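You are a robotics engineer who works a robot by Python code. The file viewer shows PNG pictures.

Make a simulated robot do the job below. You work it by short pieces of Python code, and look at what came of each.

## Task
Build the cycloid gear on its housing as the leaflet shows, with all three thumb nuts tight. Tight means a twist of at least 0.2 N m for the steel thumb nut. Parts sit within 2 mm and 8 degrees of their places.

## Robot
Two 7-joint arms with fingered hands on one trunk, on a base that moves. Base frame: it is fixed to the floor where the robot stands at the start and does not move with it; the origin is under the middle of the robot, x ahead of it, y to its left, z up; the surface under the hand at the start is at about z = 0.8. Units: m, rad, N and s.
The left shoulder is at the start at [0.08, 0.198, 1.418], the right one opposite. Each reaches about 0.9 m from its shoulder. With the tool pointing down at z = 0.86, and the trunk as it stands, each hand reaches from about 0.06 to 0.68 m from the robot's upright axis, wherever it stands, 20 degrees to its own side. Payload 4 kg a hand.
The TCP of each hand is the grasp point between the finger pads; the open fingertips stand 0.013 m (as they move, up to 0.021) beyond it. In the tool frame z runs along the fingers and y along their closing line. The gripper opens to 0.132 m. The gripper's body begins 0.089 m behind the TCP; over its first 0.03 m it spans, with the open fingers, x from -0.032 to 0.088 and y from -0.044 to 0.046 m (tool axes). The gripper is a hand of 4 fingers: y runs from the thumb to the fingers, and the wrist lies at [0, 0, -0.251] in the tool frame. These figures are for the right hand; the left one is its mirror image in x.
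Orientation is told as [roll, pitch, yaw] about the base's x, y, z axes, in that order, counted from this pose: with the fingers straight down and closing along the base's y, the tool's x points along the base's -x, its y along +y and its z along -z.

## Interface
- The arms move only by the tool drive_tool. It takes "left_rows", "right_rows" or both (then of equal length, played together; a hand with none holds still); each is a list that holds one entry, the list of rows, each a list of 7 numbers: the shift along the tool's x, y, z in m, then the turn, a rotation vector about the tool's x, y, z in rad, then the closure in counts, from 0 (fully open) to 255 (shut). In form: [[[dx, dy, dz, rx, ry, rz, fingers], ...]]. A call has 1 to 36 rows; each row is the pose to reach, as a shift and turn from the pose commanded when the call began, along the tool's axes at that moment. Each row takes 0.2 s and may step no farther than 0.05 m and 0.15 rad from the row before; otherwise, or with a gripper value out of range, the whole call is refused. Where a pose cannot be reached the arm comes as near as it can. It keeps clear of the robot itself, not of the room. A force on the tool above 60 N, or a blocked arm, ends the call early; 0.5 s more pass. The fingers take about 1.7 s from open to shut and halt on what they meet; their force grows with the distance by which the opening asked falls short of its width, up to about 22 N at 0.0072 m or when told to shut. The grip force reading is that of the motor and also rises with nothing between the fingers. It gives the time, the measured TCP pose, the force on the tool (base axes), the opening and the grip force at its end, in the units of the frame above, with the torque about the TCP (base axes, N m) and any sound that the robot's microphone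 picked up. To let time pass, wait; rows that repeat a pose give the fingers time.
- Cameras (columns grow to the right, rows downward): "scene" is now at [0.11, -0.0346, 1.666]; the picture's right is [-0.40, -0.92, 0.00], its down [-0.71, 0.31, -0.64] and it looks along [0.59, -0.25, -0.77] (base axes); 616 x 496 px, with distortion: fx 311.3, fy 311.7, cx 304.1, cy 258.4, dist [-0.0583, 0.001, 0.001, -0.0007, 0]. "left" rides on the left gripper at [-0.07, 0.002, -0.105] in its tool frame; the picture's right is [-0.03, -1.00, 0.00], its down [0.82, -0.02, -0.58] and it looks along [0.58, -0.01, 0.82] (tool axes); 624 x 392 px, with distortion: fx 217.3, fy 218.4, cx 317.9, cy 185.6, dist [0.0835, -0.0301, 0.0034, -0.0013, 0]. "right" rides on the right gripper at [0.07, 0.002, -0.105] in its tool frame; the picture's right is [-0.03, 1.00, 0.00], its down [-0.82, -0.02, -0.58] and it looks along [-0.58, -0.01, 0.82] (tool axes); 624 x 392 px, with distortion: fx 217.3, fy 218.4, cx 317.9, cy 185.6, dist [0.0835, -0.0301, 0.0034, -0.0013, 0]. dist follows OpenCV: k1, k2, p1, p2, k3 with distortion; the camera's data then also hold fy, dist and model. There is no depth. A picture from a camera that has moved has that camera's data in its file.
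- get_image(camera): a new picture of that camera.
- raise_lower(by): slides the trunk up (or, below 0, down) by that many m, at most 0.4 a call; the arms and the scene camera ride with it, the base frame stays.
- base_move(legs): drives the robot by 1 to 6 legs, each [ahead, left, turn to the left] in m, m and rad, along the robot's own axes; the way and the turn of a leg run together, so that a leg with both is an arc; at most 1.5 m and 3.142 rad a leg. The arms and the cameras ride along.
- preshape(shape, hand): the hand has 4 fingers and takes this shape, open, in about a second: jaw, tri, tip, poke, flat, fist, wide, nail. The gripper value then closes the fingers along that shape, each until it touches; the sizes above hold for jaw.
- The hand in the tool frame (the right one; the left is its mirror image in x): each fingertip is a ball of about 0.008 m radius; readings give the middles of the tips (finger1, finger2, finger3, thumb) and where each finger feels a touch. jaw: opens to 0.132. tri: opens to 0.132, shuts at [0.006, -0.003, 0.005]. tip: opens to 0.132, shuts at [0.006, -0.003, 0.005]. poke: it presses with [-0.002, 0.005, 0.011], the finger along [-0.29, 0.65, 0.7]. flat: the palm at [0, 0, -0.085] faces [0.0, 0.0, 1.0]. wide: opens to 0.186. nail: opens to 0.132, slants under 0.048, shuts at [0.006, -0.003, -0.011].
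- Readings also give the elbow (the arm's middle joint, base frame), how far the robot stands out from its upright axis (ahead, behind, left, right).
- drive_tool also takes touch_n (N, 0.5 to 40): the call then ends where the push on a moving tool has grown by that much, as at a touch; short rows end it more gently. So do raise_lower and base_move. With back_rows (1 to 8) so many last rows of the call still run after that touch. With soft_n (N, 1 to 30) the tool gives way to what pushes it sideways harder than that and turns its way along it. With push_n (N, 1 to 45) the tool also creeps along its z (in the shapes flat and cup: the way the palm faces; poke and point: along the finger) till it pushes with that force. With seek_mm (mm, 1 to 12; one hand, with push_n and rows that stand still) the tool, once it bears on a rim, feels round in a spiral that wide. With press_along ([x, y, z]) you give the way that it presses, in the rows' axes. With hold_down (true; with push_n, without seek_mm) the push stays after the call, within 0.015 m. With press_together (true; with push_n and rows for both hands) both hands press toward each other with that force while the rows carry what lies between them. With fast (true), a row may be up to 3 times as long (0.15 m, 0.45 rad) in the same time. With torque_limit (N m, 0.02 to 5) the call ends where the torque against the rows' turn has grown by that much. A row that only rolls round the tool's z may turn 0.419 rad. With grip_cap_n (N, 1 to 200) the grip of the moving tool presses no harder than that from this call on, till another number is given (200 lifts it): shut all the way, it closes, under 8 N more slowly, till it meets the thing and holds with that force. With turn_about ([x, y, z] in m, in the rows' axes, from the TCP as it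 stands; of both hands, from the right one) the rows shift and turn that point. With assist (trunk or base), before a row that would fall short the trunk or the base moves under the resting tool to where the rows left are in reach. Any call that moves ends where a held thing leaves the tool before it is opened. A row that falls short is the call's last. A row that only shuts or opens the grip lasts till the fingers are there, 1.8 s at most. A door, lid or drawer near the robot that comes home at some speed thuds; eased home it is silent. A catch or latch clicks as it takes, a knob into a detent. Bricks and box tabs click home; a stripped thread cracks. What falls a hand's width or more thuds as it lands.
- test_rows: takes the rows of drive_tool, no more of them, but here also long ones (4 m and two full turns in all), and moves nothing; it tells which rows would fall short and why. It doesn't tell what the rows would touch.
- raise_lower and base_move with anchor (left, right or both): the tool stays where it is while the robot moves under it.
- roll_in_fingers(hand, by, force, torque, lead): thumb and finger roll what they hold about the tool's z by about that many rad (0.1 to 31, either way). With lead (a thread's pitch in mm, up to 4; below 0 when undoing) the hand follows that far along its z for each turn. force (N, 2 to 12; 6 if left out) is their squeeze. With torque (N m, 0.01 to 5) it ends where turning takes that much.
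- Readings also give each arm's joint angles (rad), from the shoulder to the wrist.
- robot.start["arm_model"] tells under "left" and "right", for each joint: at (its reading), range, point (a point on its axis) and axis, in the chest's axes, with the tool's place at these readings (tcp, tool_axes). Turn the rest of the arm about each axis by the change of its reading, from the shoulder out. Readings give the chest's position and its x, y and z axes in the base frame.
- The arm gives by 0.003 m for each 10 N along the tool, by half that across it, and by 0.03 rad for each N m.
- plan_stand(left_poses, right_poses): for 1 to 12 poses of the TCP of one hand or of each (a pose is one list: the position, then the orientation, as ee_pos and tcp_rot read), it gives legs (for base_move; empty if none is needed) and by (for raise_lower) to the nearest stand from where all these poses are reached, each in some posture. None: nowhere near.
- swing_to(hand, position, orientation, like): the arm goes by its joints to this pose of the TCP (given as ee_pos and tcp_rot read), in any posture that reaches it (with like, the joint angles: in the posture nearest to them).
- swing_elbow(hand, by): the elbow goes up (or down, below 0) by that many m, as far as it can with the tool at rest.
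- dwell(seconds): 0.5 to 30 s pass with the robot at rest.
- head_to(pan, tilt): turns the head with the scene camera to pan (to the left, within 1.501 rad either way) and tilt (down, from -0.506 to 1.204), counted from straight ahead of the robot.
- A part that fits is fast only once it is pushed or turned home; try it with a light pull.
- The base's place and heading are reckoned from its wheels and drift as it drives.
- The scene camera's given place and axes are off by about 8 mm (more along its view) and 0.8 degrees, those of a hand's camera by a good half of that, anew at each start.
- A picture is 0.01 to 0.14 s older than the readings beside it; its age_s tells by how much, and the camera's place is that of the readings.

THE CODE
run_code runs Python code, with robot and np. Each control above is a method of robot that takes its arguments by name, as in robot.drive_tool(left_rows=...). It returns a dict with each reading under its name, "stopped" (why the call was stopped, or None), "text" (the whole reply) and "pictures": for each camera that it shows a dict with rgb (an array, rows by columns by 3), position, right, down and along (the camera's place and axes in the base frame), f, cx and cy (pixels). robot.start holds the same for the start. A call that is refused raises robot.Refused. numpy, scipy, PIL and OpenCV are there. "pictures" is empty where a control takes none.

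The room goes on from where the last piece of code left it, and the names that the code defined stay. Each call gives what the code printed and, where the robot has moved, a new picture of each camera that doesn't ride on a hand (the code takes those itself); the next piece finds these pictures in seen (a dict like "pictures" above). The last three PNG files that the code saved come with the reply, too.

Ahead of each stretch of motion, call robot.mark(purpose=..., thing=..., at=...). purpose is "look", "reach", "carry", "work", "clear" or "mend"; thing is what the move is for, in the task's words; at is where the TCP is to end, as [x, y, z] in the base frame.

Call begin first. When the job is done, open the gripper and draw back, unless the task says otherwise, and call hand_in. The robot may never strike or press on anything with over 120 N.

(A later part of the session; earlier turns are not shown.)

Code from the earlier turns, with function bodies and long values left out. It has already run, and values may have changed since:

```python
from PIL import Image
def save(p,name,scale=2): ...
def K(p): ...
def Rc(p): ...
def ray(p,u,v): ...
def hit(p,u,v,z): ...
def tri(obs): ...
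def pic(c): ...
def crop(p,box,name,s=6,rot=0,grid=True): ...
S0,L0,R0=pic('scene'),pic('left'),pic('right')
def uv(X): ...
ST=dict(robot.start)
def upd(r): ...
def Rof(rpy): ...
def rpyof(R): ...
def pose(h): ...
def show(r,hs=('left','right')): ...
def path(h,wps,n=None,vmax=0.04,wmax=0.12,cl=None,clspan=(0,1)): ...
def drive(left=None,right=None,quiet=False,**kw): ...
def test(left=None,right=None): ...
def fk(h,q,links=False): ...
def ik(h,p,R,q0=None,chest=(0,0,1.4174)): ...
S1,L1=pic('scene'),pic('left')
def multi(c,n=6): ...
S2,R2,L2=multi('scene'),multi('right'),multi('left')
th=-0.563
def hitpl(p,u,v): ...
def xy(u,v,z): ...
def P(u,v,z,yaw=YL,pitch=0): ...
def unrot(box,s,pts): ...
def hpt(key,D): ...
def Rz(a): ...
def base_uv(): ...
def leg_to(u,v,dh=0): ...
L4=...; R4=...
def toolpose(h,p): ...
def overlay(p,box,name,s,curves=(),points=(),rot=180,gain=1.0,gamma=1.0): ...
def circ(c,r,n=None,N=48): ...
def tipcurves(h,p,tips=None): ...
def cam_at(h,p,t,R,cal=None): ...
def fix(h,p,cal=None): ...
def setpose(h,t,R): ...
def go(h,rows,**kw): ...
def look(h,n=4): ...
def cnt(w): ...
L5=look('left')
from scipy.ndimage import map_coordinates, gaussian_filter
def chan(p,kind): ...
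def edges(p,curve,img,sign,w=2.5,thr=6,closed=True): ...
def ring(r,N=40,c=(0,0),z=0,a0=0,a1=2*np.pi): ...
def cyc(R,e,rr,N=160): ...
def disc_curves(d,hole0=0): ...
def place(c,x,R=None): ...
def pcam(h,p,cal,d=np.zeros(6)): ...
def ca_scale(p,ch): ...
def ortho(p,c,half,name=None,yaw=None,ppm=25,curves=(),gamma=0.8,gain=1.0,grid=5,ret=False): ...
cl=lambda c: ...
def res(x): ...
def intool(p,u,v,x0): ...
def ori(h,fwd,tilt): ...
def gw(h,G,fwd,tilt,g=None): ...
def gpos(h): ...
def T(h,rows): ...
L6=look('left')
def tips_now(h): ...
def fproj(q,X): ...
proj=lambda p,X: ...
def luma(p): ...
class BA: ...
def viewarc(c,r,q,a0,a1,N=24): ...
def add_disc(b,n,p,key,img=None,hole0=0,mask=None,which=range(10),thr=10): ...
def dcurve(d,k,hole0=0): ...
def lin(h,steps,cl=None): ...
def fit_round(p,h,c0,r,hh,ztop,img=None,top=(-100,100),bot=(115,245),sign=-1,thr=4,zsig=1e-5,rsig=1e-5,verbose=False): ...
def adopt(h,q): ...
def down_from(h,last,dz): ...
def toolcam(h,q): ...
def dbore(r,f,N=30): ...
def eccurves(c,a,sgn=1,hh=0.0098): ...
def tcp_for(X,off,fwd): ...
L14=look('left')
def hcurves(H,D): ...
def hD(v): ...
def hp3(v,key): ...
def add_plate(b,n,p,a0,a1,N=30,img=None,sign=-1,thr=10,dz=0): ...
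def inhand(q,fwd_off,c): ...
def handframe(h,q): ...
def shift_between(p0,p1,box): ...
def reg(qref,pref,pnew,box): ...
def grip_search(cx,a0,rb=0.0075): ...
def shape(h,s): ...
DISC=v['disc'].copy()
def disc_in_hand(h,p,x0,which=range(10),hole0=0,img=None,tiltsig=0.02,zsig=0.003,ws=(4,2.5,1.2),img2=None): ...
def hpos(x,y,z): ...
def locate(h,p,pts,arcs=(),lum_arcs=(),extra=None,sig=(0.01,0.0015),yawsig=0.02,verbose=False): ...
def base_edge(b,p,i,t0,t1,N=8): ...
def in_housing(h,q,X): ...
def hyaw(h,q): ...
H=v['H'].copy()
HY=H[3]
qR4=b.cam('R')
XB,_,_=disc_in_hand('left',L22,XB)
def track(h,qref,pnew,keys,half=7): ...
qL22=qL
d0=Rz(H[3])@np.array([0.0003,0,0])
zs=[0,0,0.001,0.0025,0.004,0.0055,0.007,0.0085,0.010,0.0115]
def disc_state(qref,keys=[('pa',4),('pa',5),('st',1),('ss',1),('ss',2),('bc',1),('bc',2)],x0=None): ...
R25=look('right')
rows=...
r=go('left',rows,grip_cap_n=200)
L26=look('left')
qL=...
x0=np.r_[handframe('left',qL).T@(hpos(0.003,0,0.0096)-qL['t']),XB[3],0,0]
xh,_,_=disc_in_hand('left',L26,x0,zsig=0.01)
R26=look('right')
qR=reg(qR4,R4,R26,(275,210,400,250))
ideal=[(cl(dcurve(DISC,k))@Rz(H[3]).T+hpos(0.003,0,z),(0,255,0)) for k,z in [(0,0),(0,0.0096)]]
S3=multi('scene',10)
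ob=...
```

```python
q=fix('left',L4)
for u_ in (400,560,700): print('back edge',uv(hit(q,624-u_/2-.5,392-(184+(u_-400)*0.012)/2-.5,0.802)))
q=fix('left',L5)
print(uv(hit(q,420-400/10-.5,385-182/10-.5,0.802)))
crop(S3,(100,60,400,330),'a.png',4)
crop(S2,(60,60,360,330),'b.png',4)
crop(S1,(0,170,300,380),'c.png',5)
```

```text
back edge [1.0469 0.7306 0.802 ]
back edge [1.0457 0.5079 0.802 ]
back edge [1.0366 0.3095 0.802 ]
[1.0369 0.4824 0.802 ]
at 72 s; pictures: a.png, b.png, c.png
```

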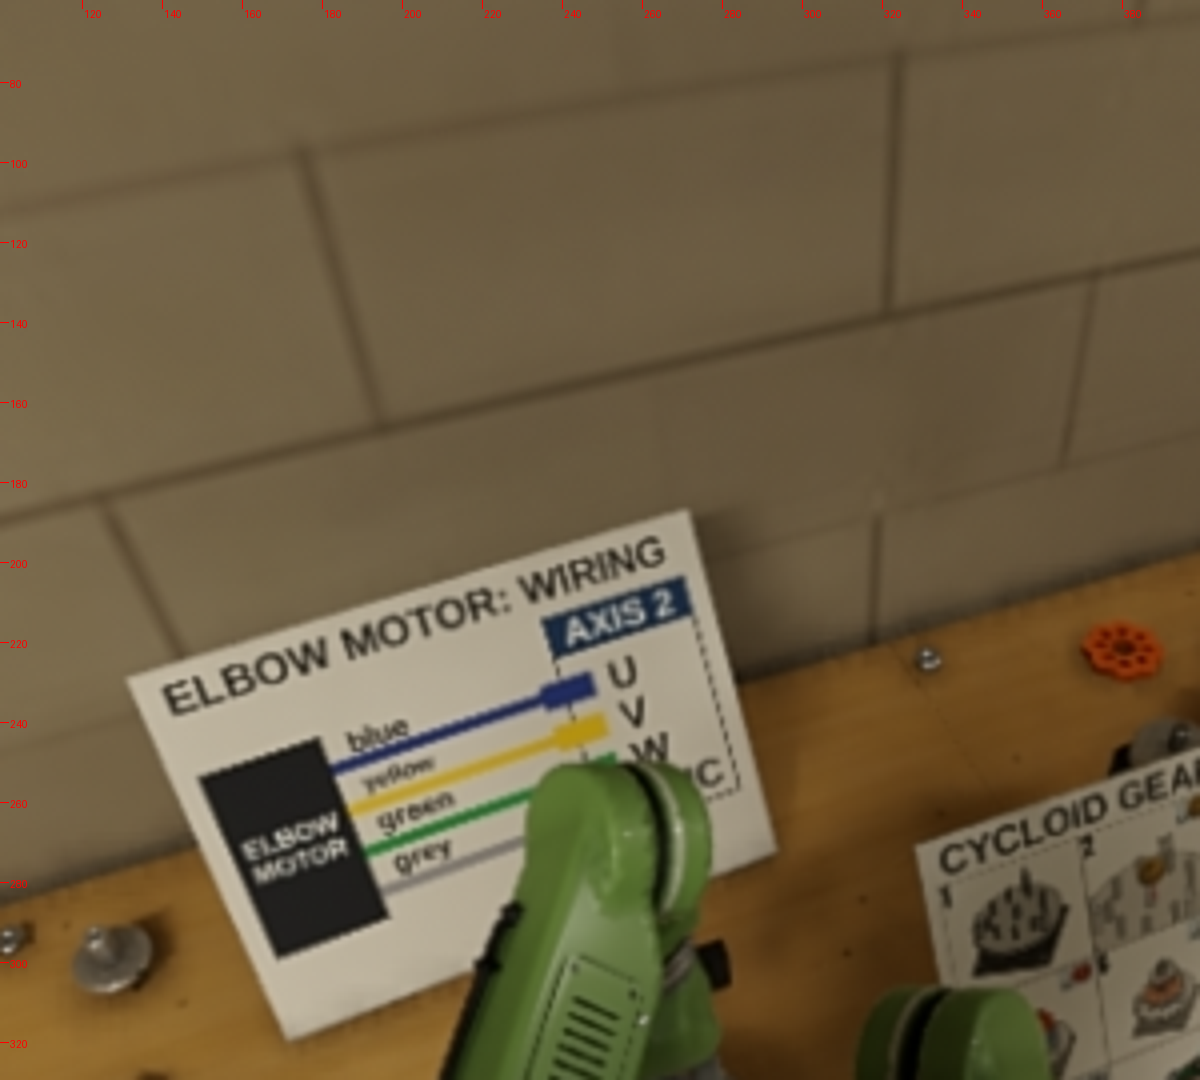

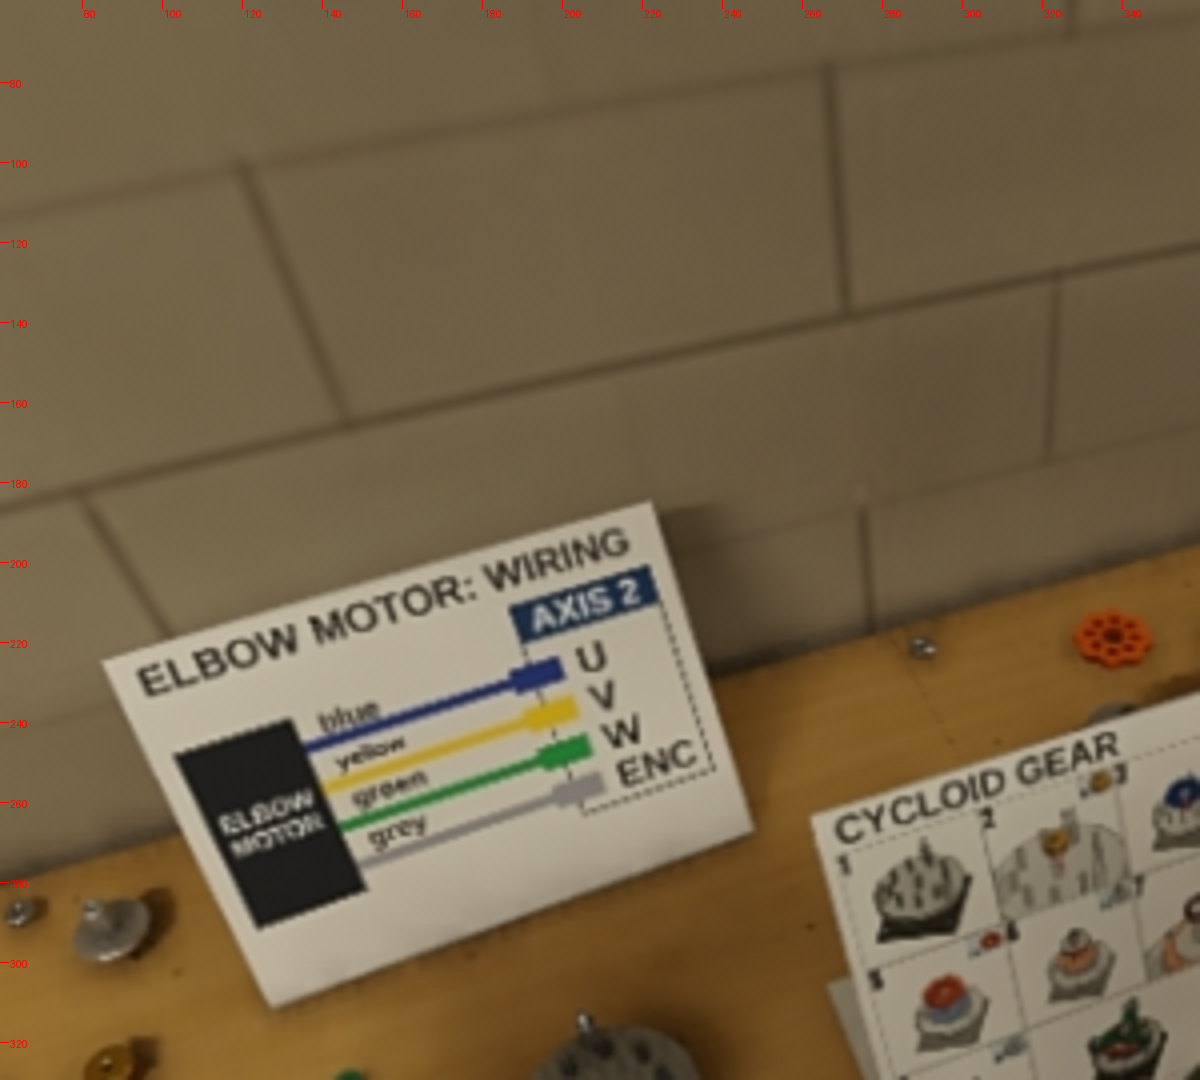

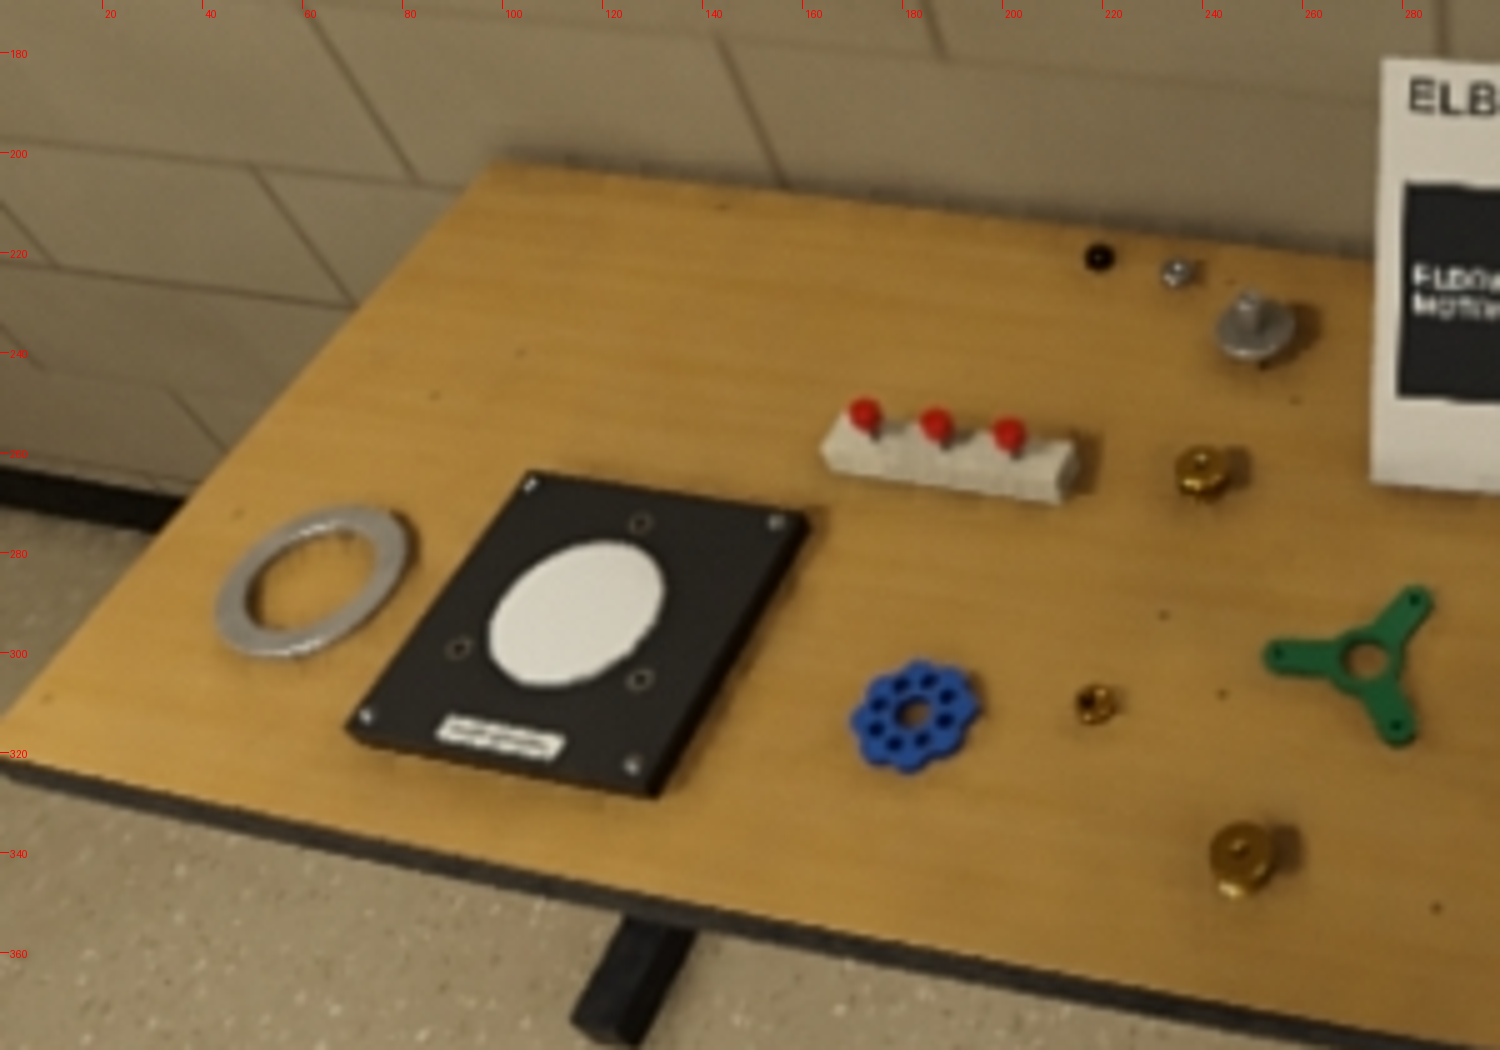

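```python
for a,b_ in [((300,148),(240,165)),((382,428),(347,426)),((887,316),(848,314)),((897,50),(827,63)),((103,496),(80,492)),((126,679),(101,662)),((689,510),(653,501)),((777,851),(755,830)),((290,1041),(272,1008)),((915,846),(811,816))]:
    X,e=tri([(S3,100+a[0]/4-.5,60+a[1]/4-.5),(S2,60+b_[0]/4-.5,60+b_[1]/4-.5)]);print(uv(X),e)
print(uv(hit(S1,0,269.4,0)),uv(hit(S1,30,277,0)))
for a in [(495,162),(1370,247)]: print(uv(hit(S1,a[0]/5,170+a[1]/5,0.802)))
print(uv(hit(S1,1099/5-.5,170+257/5-.5,0.807)))
q=fix('left',L0)
# column front face and base front, from the first left picture
print('base front',hit(q,314,128,0.25),hit(q,314,143,0.33),'column foot',[hit(q,314,196,z) for z in (0.25,0.3,0.35)])
print([hit(q,u_,v_,0.3) for u_,v_ in ((271,160),(358,170),(280,213),(345,213))])
```

```text
[1.0275 0.0451 1.3446] [array([0.1, 0.5]), array([-0.1, -0.5])]
[1.0209 0.0462 1.1493] [array([0. , 0.4]), array([-0. , -0.4])]
[ 1.033  -0.3612  1.1382] [array([0., 0.]), array([0., 0.])]
[ 1.0352 -0.3614  1.3387] [array([0. , 0.3]), array([-0. , -0.3])]
[1.0257 0.2395 1.147 ] [array([0. , 0.6]), array([-0. , -0.5])]
[0.9367 0.2636 1.0615] [array([-0. ,  0.3]), array([ 0. , -0.3])]
[ 0.964  -0.1592  1.053 ] [array([-0. ,  0.1]), array([ 0. , -0.1])]
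[ 0.811  -0.1638  0.7921] [array([-0. ,  0.3]), array([ 0. , -0.3])]
[0.7831 0.2566 0.803 ] [array([-0.1,  0.4]), array([ 0.1, -0.4])]
[ 0.5924 -0.1721  1.0574] [array([-0. ,  0.4]), array([ 0.1, -0.3])]
[1.0501 2.4059 0.    ] [1.0281 2.1168 0.    ]
[1.0117 1.0971 0.802 ]
[1.0182 0.2967 0.802 ]
[0.9706 0.5144 0.807 ]
base front [0.2998 0.0048 0.25  ] [0.264 0.003 0.33 ] column foot [array([-0.0832,  0.0006,  0.25  ]), array([-0.0445,  0.0001,  0.3   ]), array([-0.0057, -0.0003,  0.35  ])]
[array([0.1611, 0.2019, 0.3   ]), array([ 0.1173, -0.2087,  0.3   ]), array([-0.166 ,  0.1856,  0.3   ]), array([-0.1575, -0.1718,  0.3   ])]
at 72 s; pictures: none, as the robot has not moved
```

```python
BST=(0.30,0.33,np.radians(-45))
def carry_pre(target_uv,hd,stand):
    """where a hand has to be now so that it ends at target (bench u,v; heading hd) after the base has moved to stand"""
    b=base_uv();rel=Rz(-stand[2])[:2,:2]@(np.array(target_uv[:2])-stand[:2]);w=b[:2]+Rz(b[2])[:2,:2]@rel
    return xy(w[0],w[1],target_uv[2]),th+hd-stand[2]+b[2]
tg,f=carry_pre([0.89,0.51,0.95],-0.022,BST);print(uv(tg),f-th)
p0=pose('left')[0];f0=ST['left_tcp_rot'][2]-np.pi
rows=path('left',[(xy(0.54,0.33,0.96),ori('left',(f0+f)/2,0)),(tg,ori('left',f,0))],cl=cnt(0.07),wmax=0.13)
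t=T('left',rows);print(len(rows),t)
if 'every row' in t:
    robot.mark(purpose='reach',thing='black eccentric',at=list(xy(1.0,0.512,0.815)))
    r=go('left',rows)
    lg=leg_to(*BST);print(lg)
    r=upd(robot.base_move(legs=[lg],anchor='right'));show(r);print(base_uv())
    L27=look('left');R27=look('right')
    overlay(L27,(0,0,624,392),'a.png',2,gamma=0.8);overlay(R27,(0,0,624,392),'b.png',2,gamma=0.8)
```

```text
[0.379  0.6431 0.95  ] 0.7563981633974483
20 every row is in reach
t 76.8 stopped: None base [0.1258, 0.0396, -0.571]
  left [0.6649, 0.3428, 0.946] [0.001, 0.0, -2.952] F [0.0, 0.3, -0.2] T [0.02, 0.0, -0.01] w 0.0704 g 0.1 q [1.025, -0.065, 0.627, 1.382, 2.135, 2.532, 0.291]
  | left joints allow a turn about the tool's z of: [3.491, -2.793]
  cmd [0.6637 0.3415 0.95  ] [ 0.      0.     -2.9482] reading-cmd mm [ 1.2  1.3 -4. ]
[0.11225720099552025, 0.3020811915521113, -0.7773981633974483]
t 83.6 stopped: None base [0.4301, 0.1172, -1.334]
  left [1.0291, -0.0347, 0.9451] [0.004, -0.005, 2.562] F [-0.3, -0.8, -0.2] T [0.02, 0.02, -0.03] w 0.0704 g 0.0 q [1.026, -0.061, 0.625, 1.379, 2.136, 2.532, 0.291]
  right [0.2994, -0.3047, 0.9014] [0.007, 0.001, -0.048] F [1.0, 0.3, -0.3] T [-0.01, 0.02, -0.01] w 0.1318 g 0.1 q [0.101, -0.593, 0.955, 1.403, 2.358, 2.213, -0.599]
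[ 0.3012  0.3287 -0.771 ]
  cam-tool [ 1.0309 -0.0341  0.9466] [ 0.0026 -0.0012  2.5632] minus cmd mm [1.8 0.6 1.5]
  cam-tool [ 0.2977 -0.3025  0.8989] [ 0.0081  0.004  -0.0492] minus cmd mm [-1.7  2.2 -2.5]
at 84 s; pictures: scene, a.png, b.png
```

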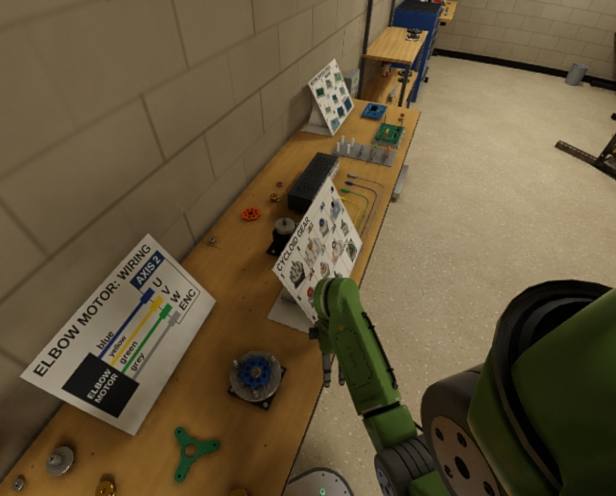

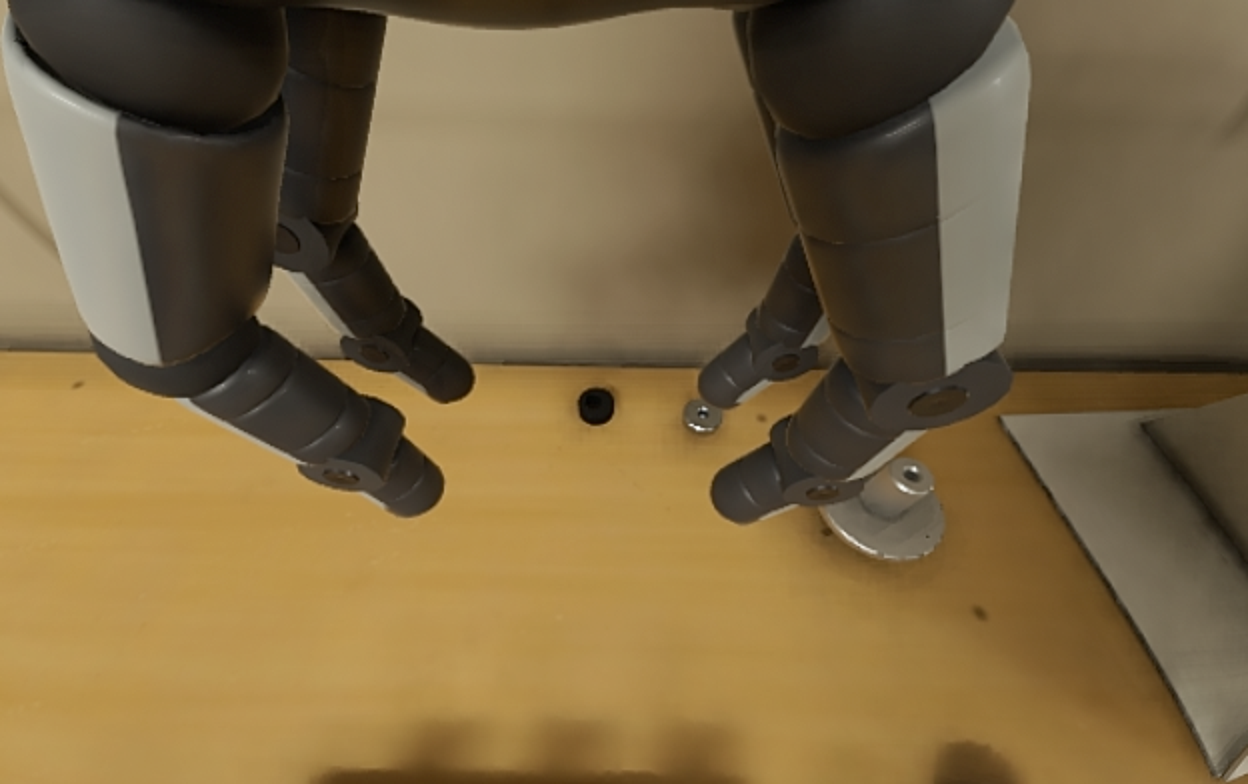

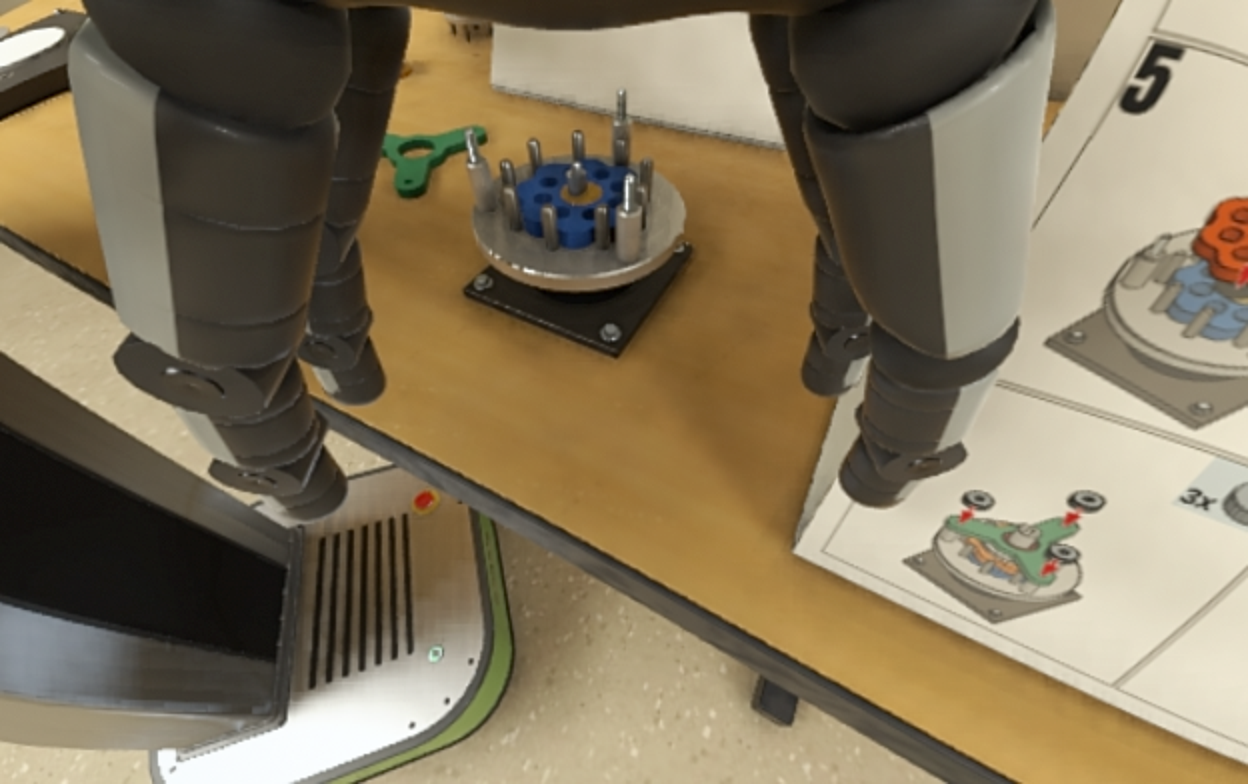

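```python
S4=multi('scene',10)
crop(S4,(195,140,355,330),'a.png',7)
c=hit(L27,624-596/2-.5,392-403/2-.5,0.812);print(uv(c))
for u_,v_ in ((100,351),(596,367),(1100,373)): print('back edge',uv(hit(L27,624-u_/2-.5,392-v_/2-.5,0.8025)))
ortho(L27,c,0.02,'b.png',gamma=0.45,gain=1.5)
overlay(L27,(240,160,400,260),'c.png',9,gamma=0.7)
```

```text
[0.9943 0.5224 0.812 ]
back edge [1.0416 0.8783 0.8025]
back edge [1.0341 0.5236 0.8025]
back edge [1.0282 0.1716 0.8025]
at 84 s; pictures: a.png, b.png, c.png
```

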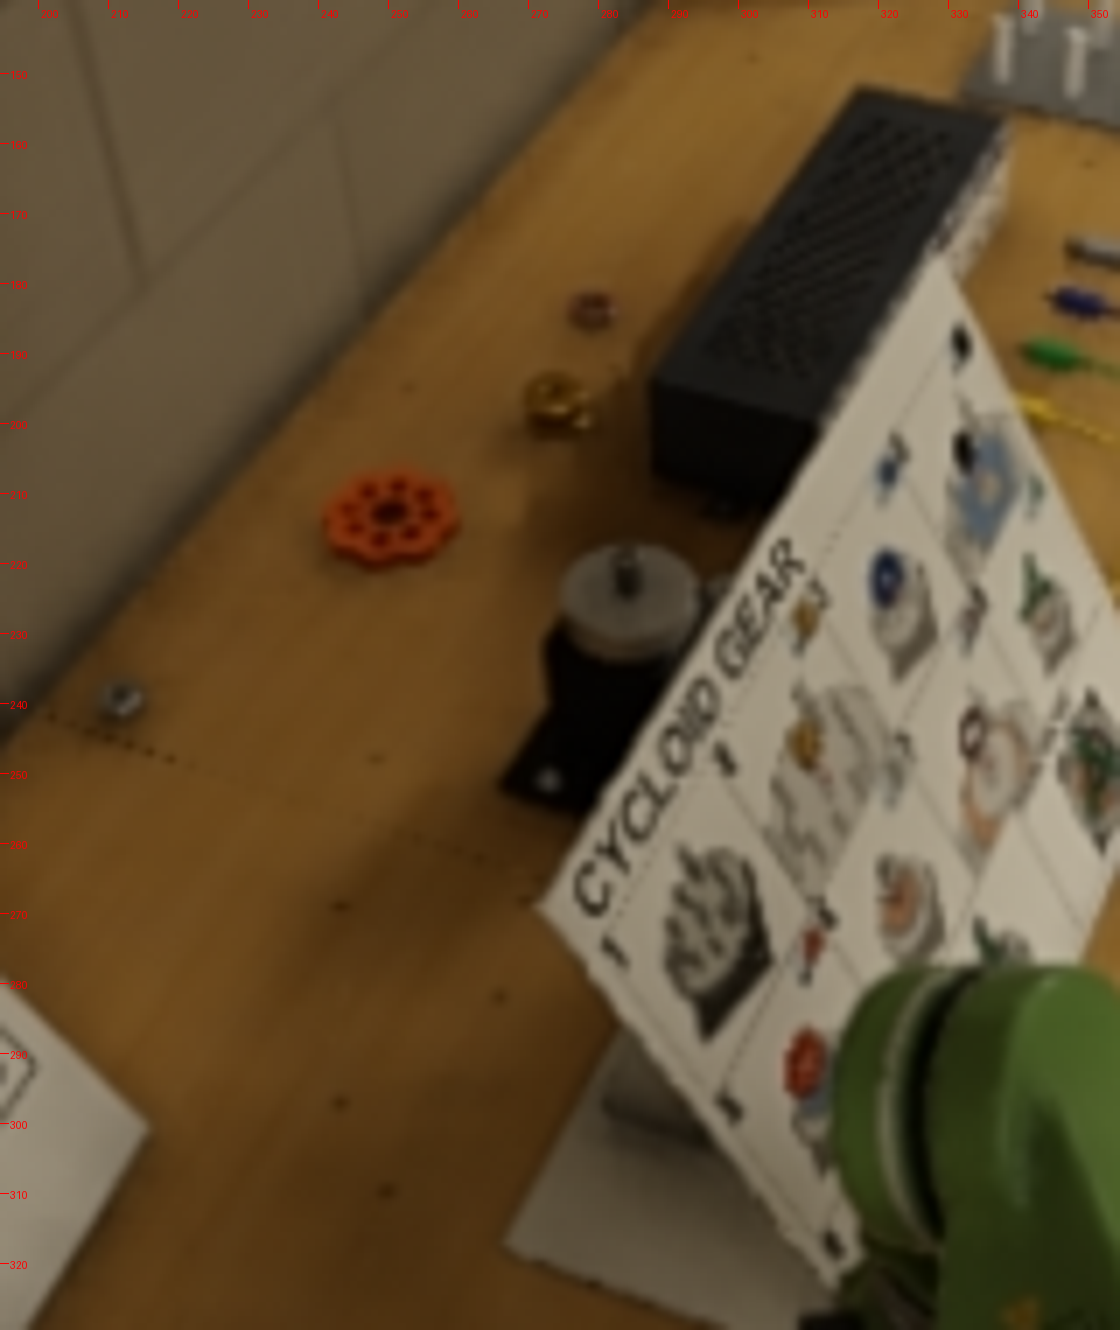

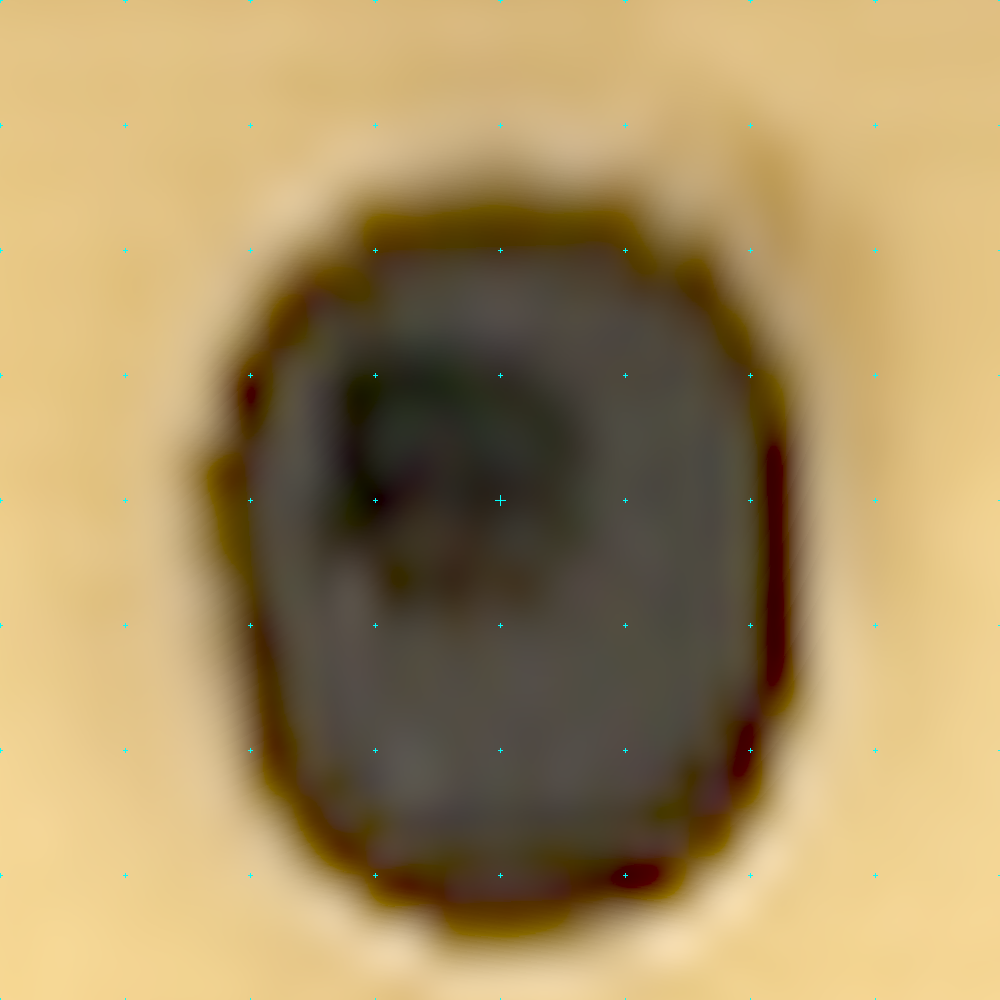

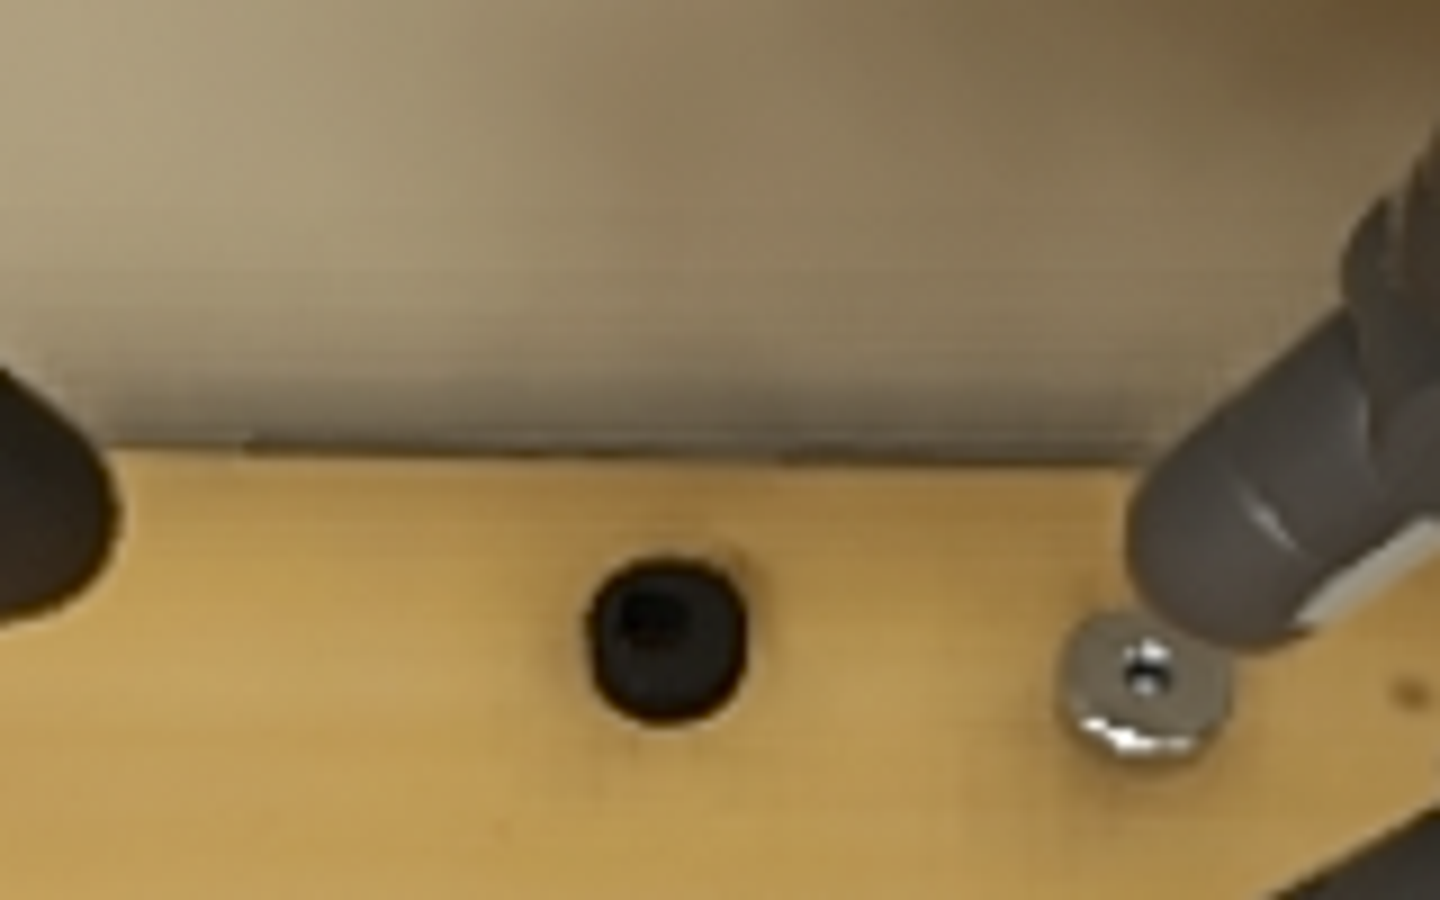

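```python
print('third?',uv(hit(S4,298,224,0.81)),'nut2',uv(hit(S4,212,239.5,0.81)),'orange',uv(hit(S4,250.3,212.5,0.812)),'bearing',uv(hit(S4,279,183.7,0.808)),'spool',uv(hit(S4,274,196,0.825)),'housing',uv(hit(S4,256,372,0.86)))
print('box',[uv(hit(S4,288,206,0.802)),uv(hit(S4,288,193,0.86))],'motor',uv(hit(S4,266,251,0.805)),uv(hit(S4,284.5,224,0.88)))
for a,b_,c_ in [((887,316),(848,314),None)]: pass
def enh(p,box,name,s):
    a=luma(p)[box[1]:box[3],box[0]:box[2]];a=gaussian_filter(a,0.7)-gaussian_filter(a,6);im=Image.fromarray(np.clip(128+a*20,0,255).astype(np.uint8)).resize(((box[2]-box[0])*s,(box[3]-box[1])*s),Image.BICUBIC).rotate(180);im.save(name)
enh(L27,(0,190,624,392),'a.png',2);enh(L6,(0,230,624,392),'b.png',2)
crop(S4,(0,0,360,330),'c.png',4)
```

```text
third? [ 0.7116 -0.5727  0.81  ] nut2 [ 0.9778 -0.3729  0.81  ] orange [ 0.9157 -0.5584  0.812 ] bearing [ 0.8926 -0.7796  0.808 ] spool [ 0.8649 -0.675   0.825 ] housing [0.5762 0.0179 0.86  ]
box [array([ 0.796 , -0.6634,  0.802 ]), array([ 0.7993, -0.6758,  0.86  ])] motor [ 0.7661 -0.4032  0.805 ] [ 0.727  -0.4877  0.88  ]
at 84 s; pictures: a.png, b.png, c.png
```

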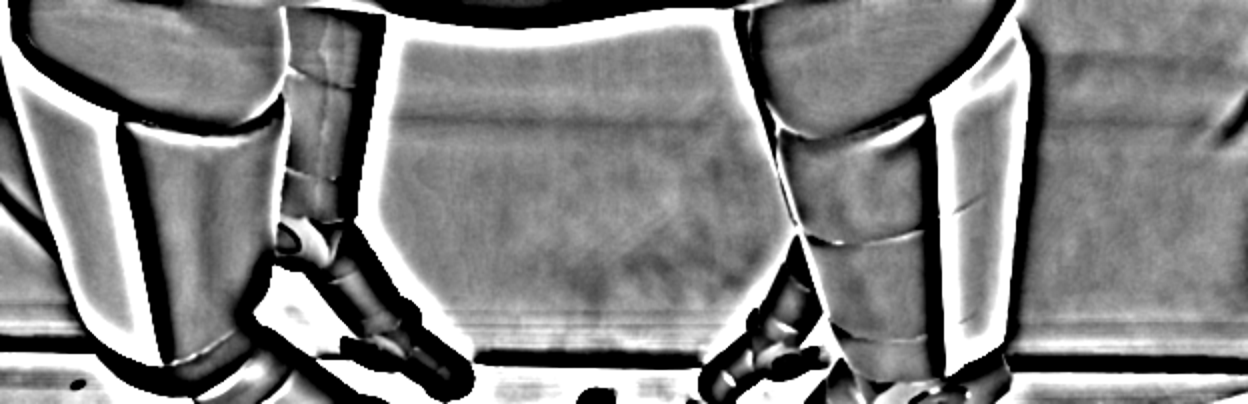

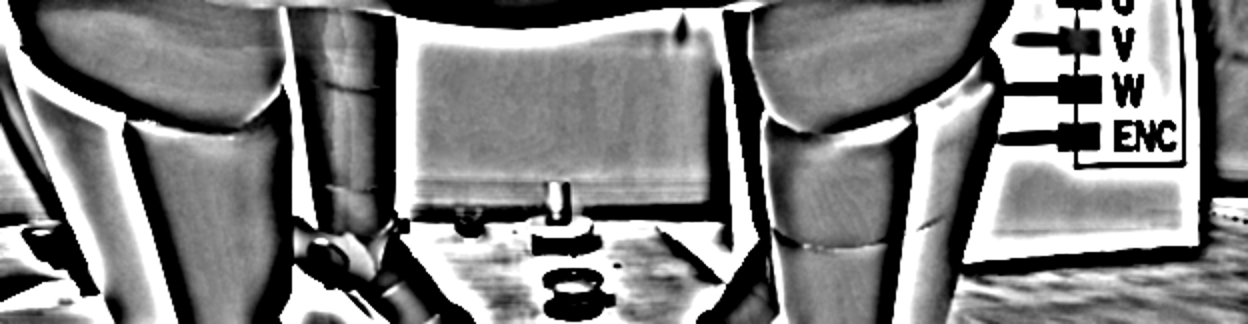

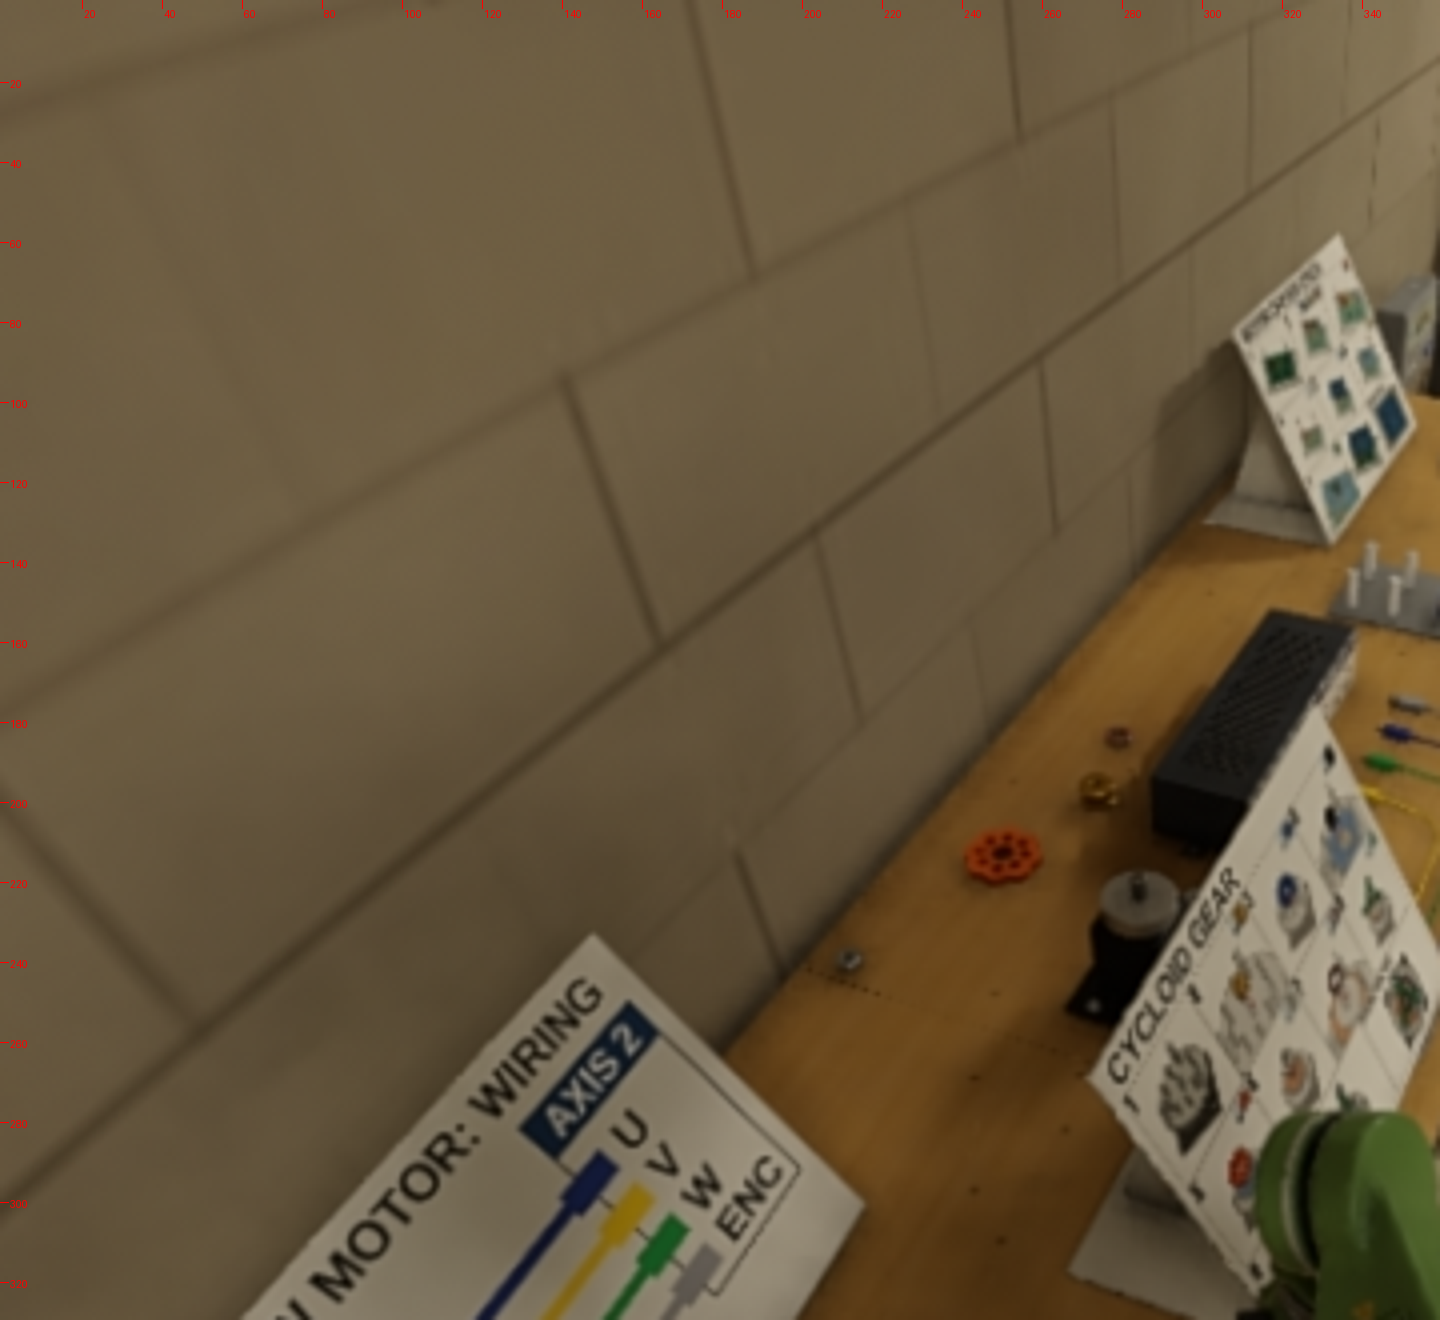

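```python
q6=fix('left',L6);q6['position']=q6['position']+xy(-0.006,0.010,0)
X,e=tri([(q6,624-681/2-.5,392-43/2-.5),(L27,624-1215/2-.5,392-143/2-.5)]);print(uv(X),e)
for z in (0.935,0.94,0.945,0.95): print(z,uv(hit(L27,624-560/2-.5,392-123/2-.5,z)))
for uu in (1.04,1.06):
    d=ray(q6,624-681/2-.5,392-43/2-.5);o=uv(q6['position']);du=uv(d);print(uu,o+du*(uu-o[0])/du[0])
for P_,a in ((S4,((783/4-.5,975/4-.5),(204,242),(219,247.5))),(S3,((100+873/4-.5,60+643/4-.5),(100+902/4-.5,60+655/4-.5),(100+985/4-.5,60+790/4-.5))),(S0,((1102/2.5-.5,597/2.5-.5),(1119/2.5-.5,630/2.5-.5),(1127/2.5-.5,690/2.5-.5)))):
    print([uv(hit(P_,*x_,0.802))[:2] for x_ in a],uv(P_['position']))
```

```text
[1.0435 0.2329 0.9505] [array([ 1.1, -2.1]), array([-4.8,  2.6])]
0.935 [1.0964 0.5421 0.935 ]
0.94 [1.0844 0.5408 0.94  ]
0.945 [1.0724 0.5395 0.945 ]
0.95 [1.0604 0.5382 0.95  ]
1.04 [1.04   0.2321 0.9532]
1.06 [1.06   0.2261 0.9545]
[array([ 1.0317, -0.338 ]), array([ 1.0046, -0.3561]), array([ 0.9367, -0.3541])] [0.3542 0.234  1.6603]
[array([ 1.0071, -0.3484]), array([ 0.9801, -0.3674]), array([ 0.7937, -0.3594])] [0.1948 0.0653 1.6602]
[array([ 1.0003, -0.3641]), array([ 0.9348, -0.3811]), array([ 0.8219, -0.377 ])] [0.1115 0.0295 1.666 ]
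at 84 s; pictures: none, as the robot has not moved
```

```python
adopt('left',L27)
cb=fit_round(L27,'left',c,0.0122,0.0096,0.812);print(cb,uv(cb[:3]))
fw=th-0.02
hv=np.array([cb[0],cb[1],0.842])
rows=path('left',[(pose('left')[0]*0.35+hv*0.65+[0,0,0.008],ori('left',fw,0.07)),(hv,ori('left',fw,0.087))],cl=cnt(0.026),vmax=0.025)
t=T('left',rows);print(len(rows),t)
if 'every row' in t:
    r=go('left',rows,touch_n=8)
    L28=look('left')
    cb=fit_round(L28,'left',cb,0.0122,0.0096,0.812);print(cb,uv(cb[:3]),'tcp',uv(L28['t']))
    overlay(L28,(180,80,500,330),'a.png',5,gamma=0.7)
    ortho(L28,cb[:3],0.02,'b.png',gamma=0.45,gain=1.5,curves=eccurves(cb[:3],HY+np.radians(145),-1))
    print('wall by joint',[uv(hit(L28,624-560/2-.5,392-123/2-.5,z)) for z in (0.95,)]);enh(L28,(0,190,624,392),'c.png',2)
```

```text
[ 1.12   -0.0893  0.812   0.0122] [0.9948 0.5223 0.812 ]
6 every row is in reach
t 90.8 stopped: None base [0.43, 0.1172, -1.334]
  left [1.1164, -0.0908, 0.842] [0.002, 0.094, 2.561] F [0.4, -0.2, 0.2] T [-0.01, -0.04, -0.03] w 0.0246 g 0.1 q [0.984, 0.382, 0.162, 1.021, 2.613, 1.777, 0.787]
  | left joints allow a turn about the tool's z of: [3.84, -2.094]
  cmd [ 1.12   -0.0893  0.842 ] [0.     0.087  2.5586] reading-cmd mm [-3.6 -1.5  0. ]
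  cam-tool [ 1.1178 -0.0899  0.8416] [0.0009 0.0947 2.5613] minus cmd mm [-2.2 -0.6 -0.4]
[ 1.118  -0.0889  0.812   0.0122] [0.9929 0.5216 0.812 ] tcp [0.9933 0.5206 0.8416]
wall by joint [array([0.8752, 0.5077, 0.95  ])]
at 91 s; pictures: scene, a.png, b.png, c.png
```

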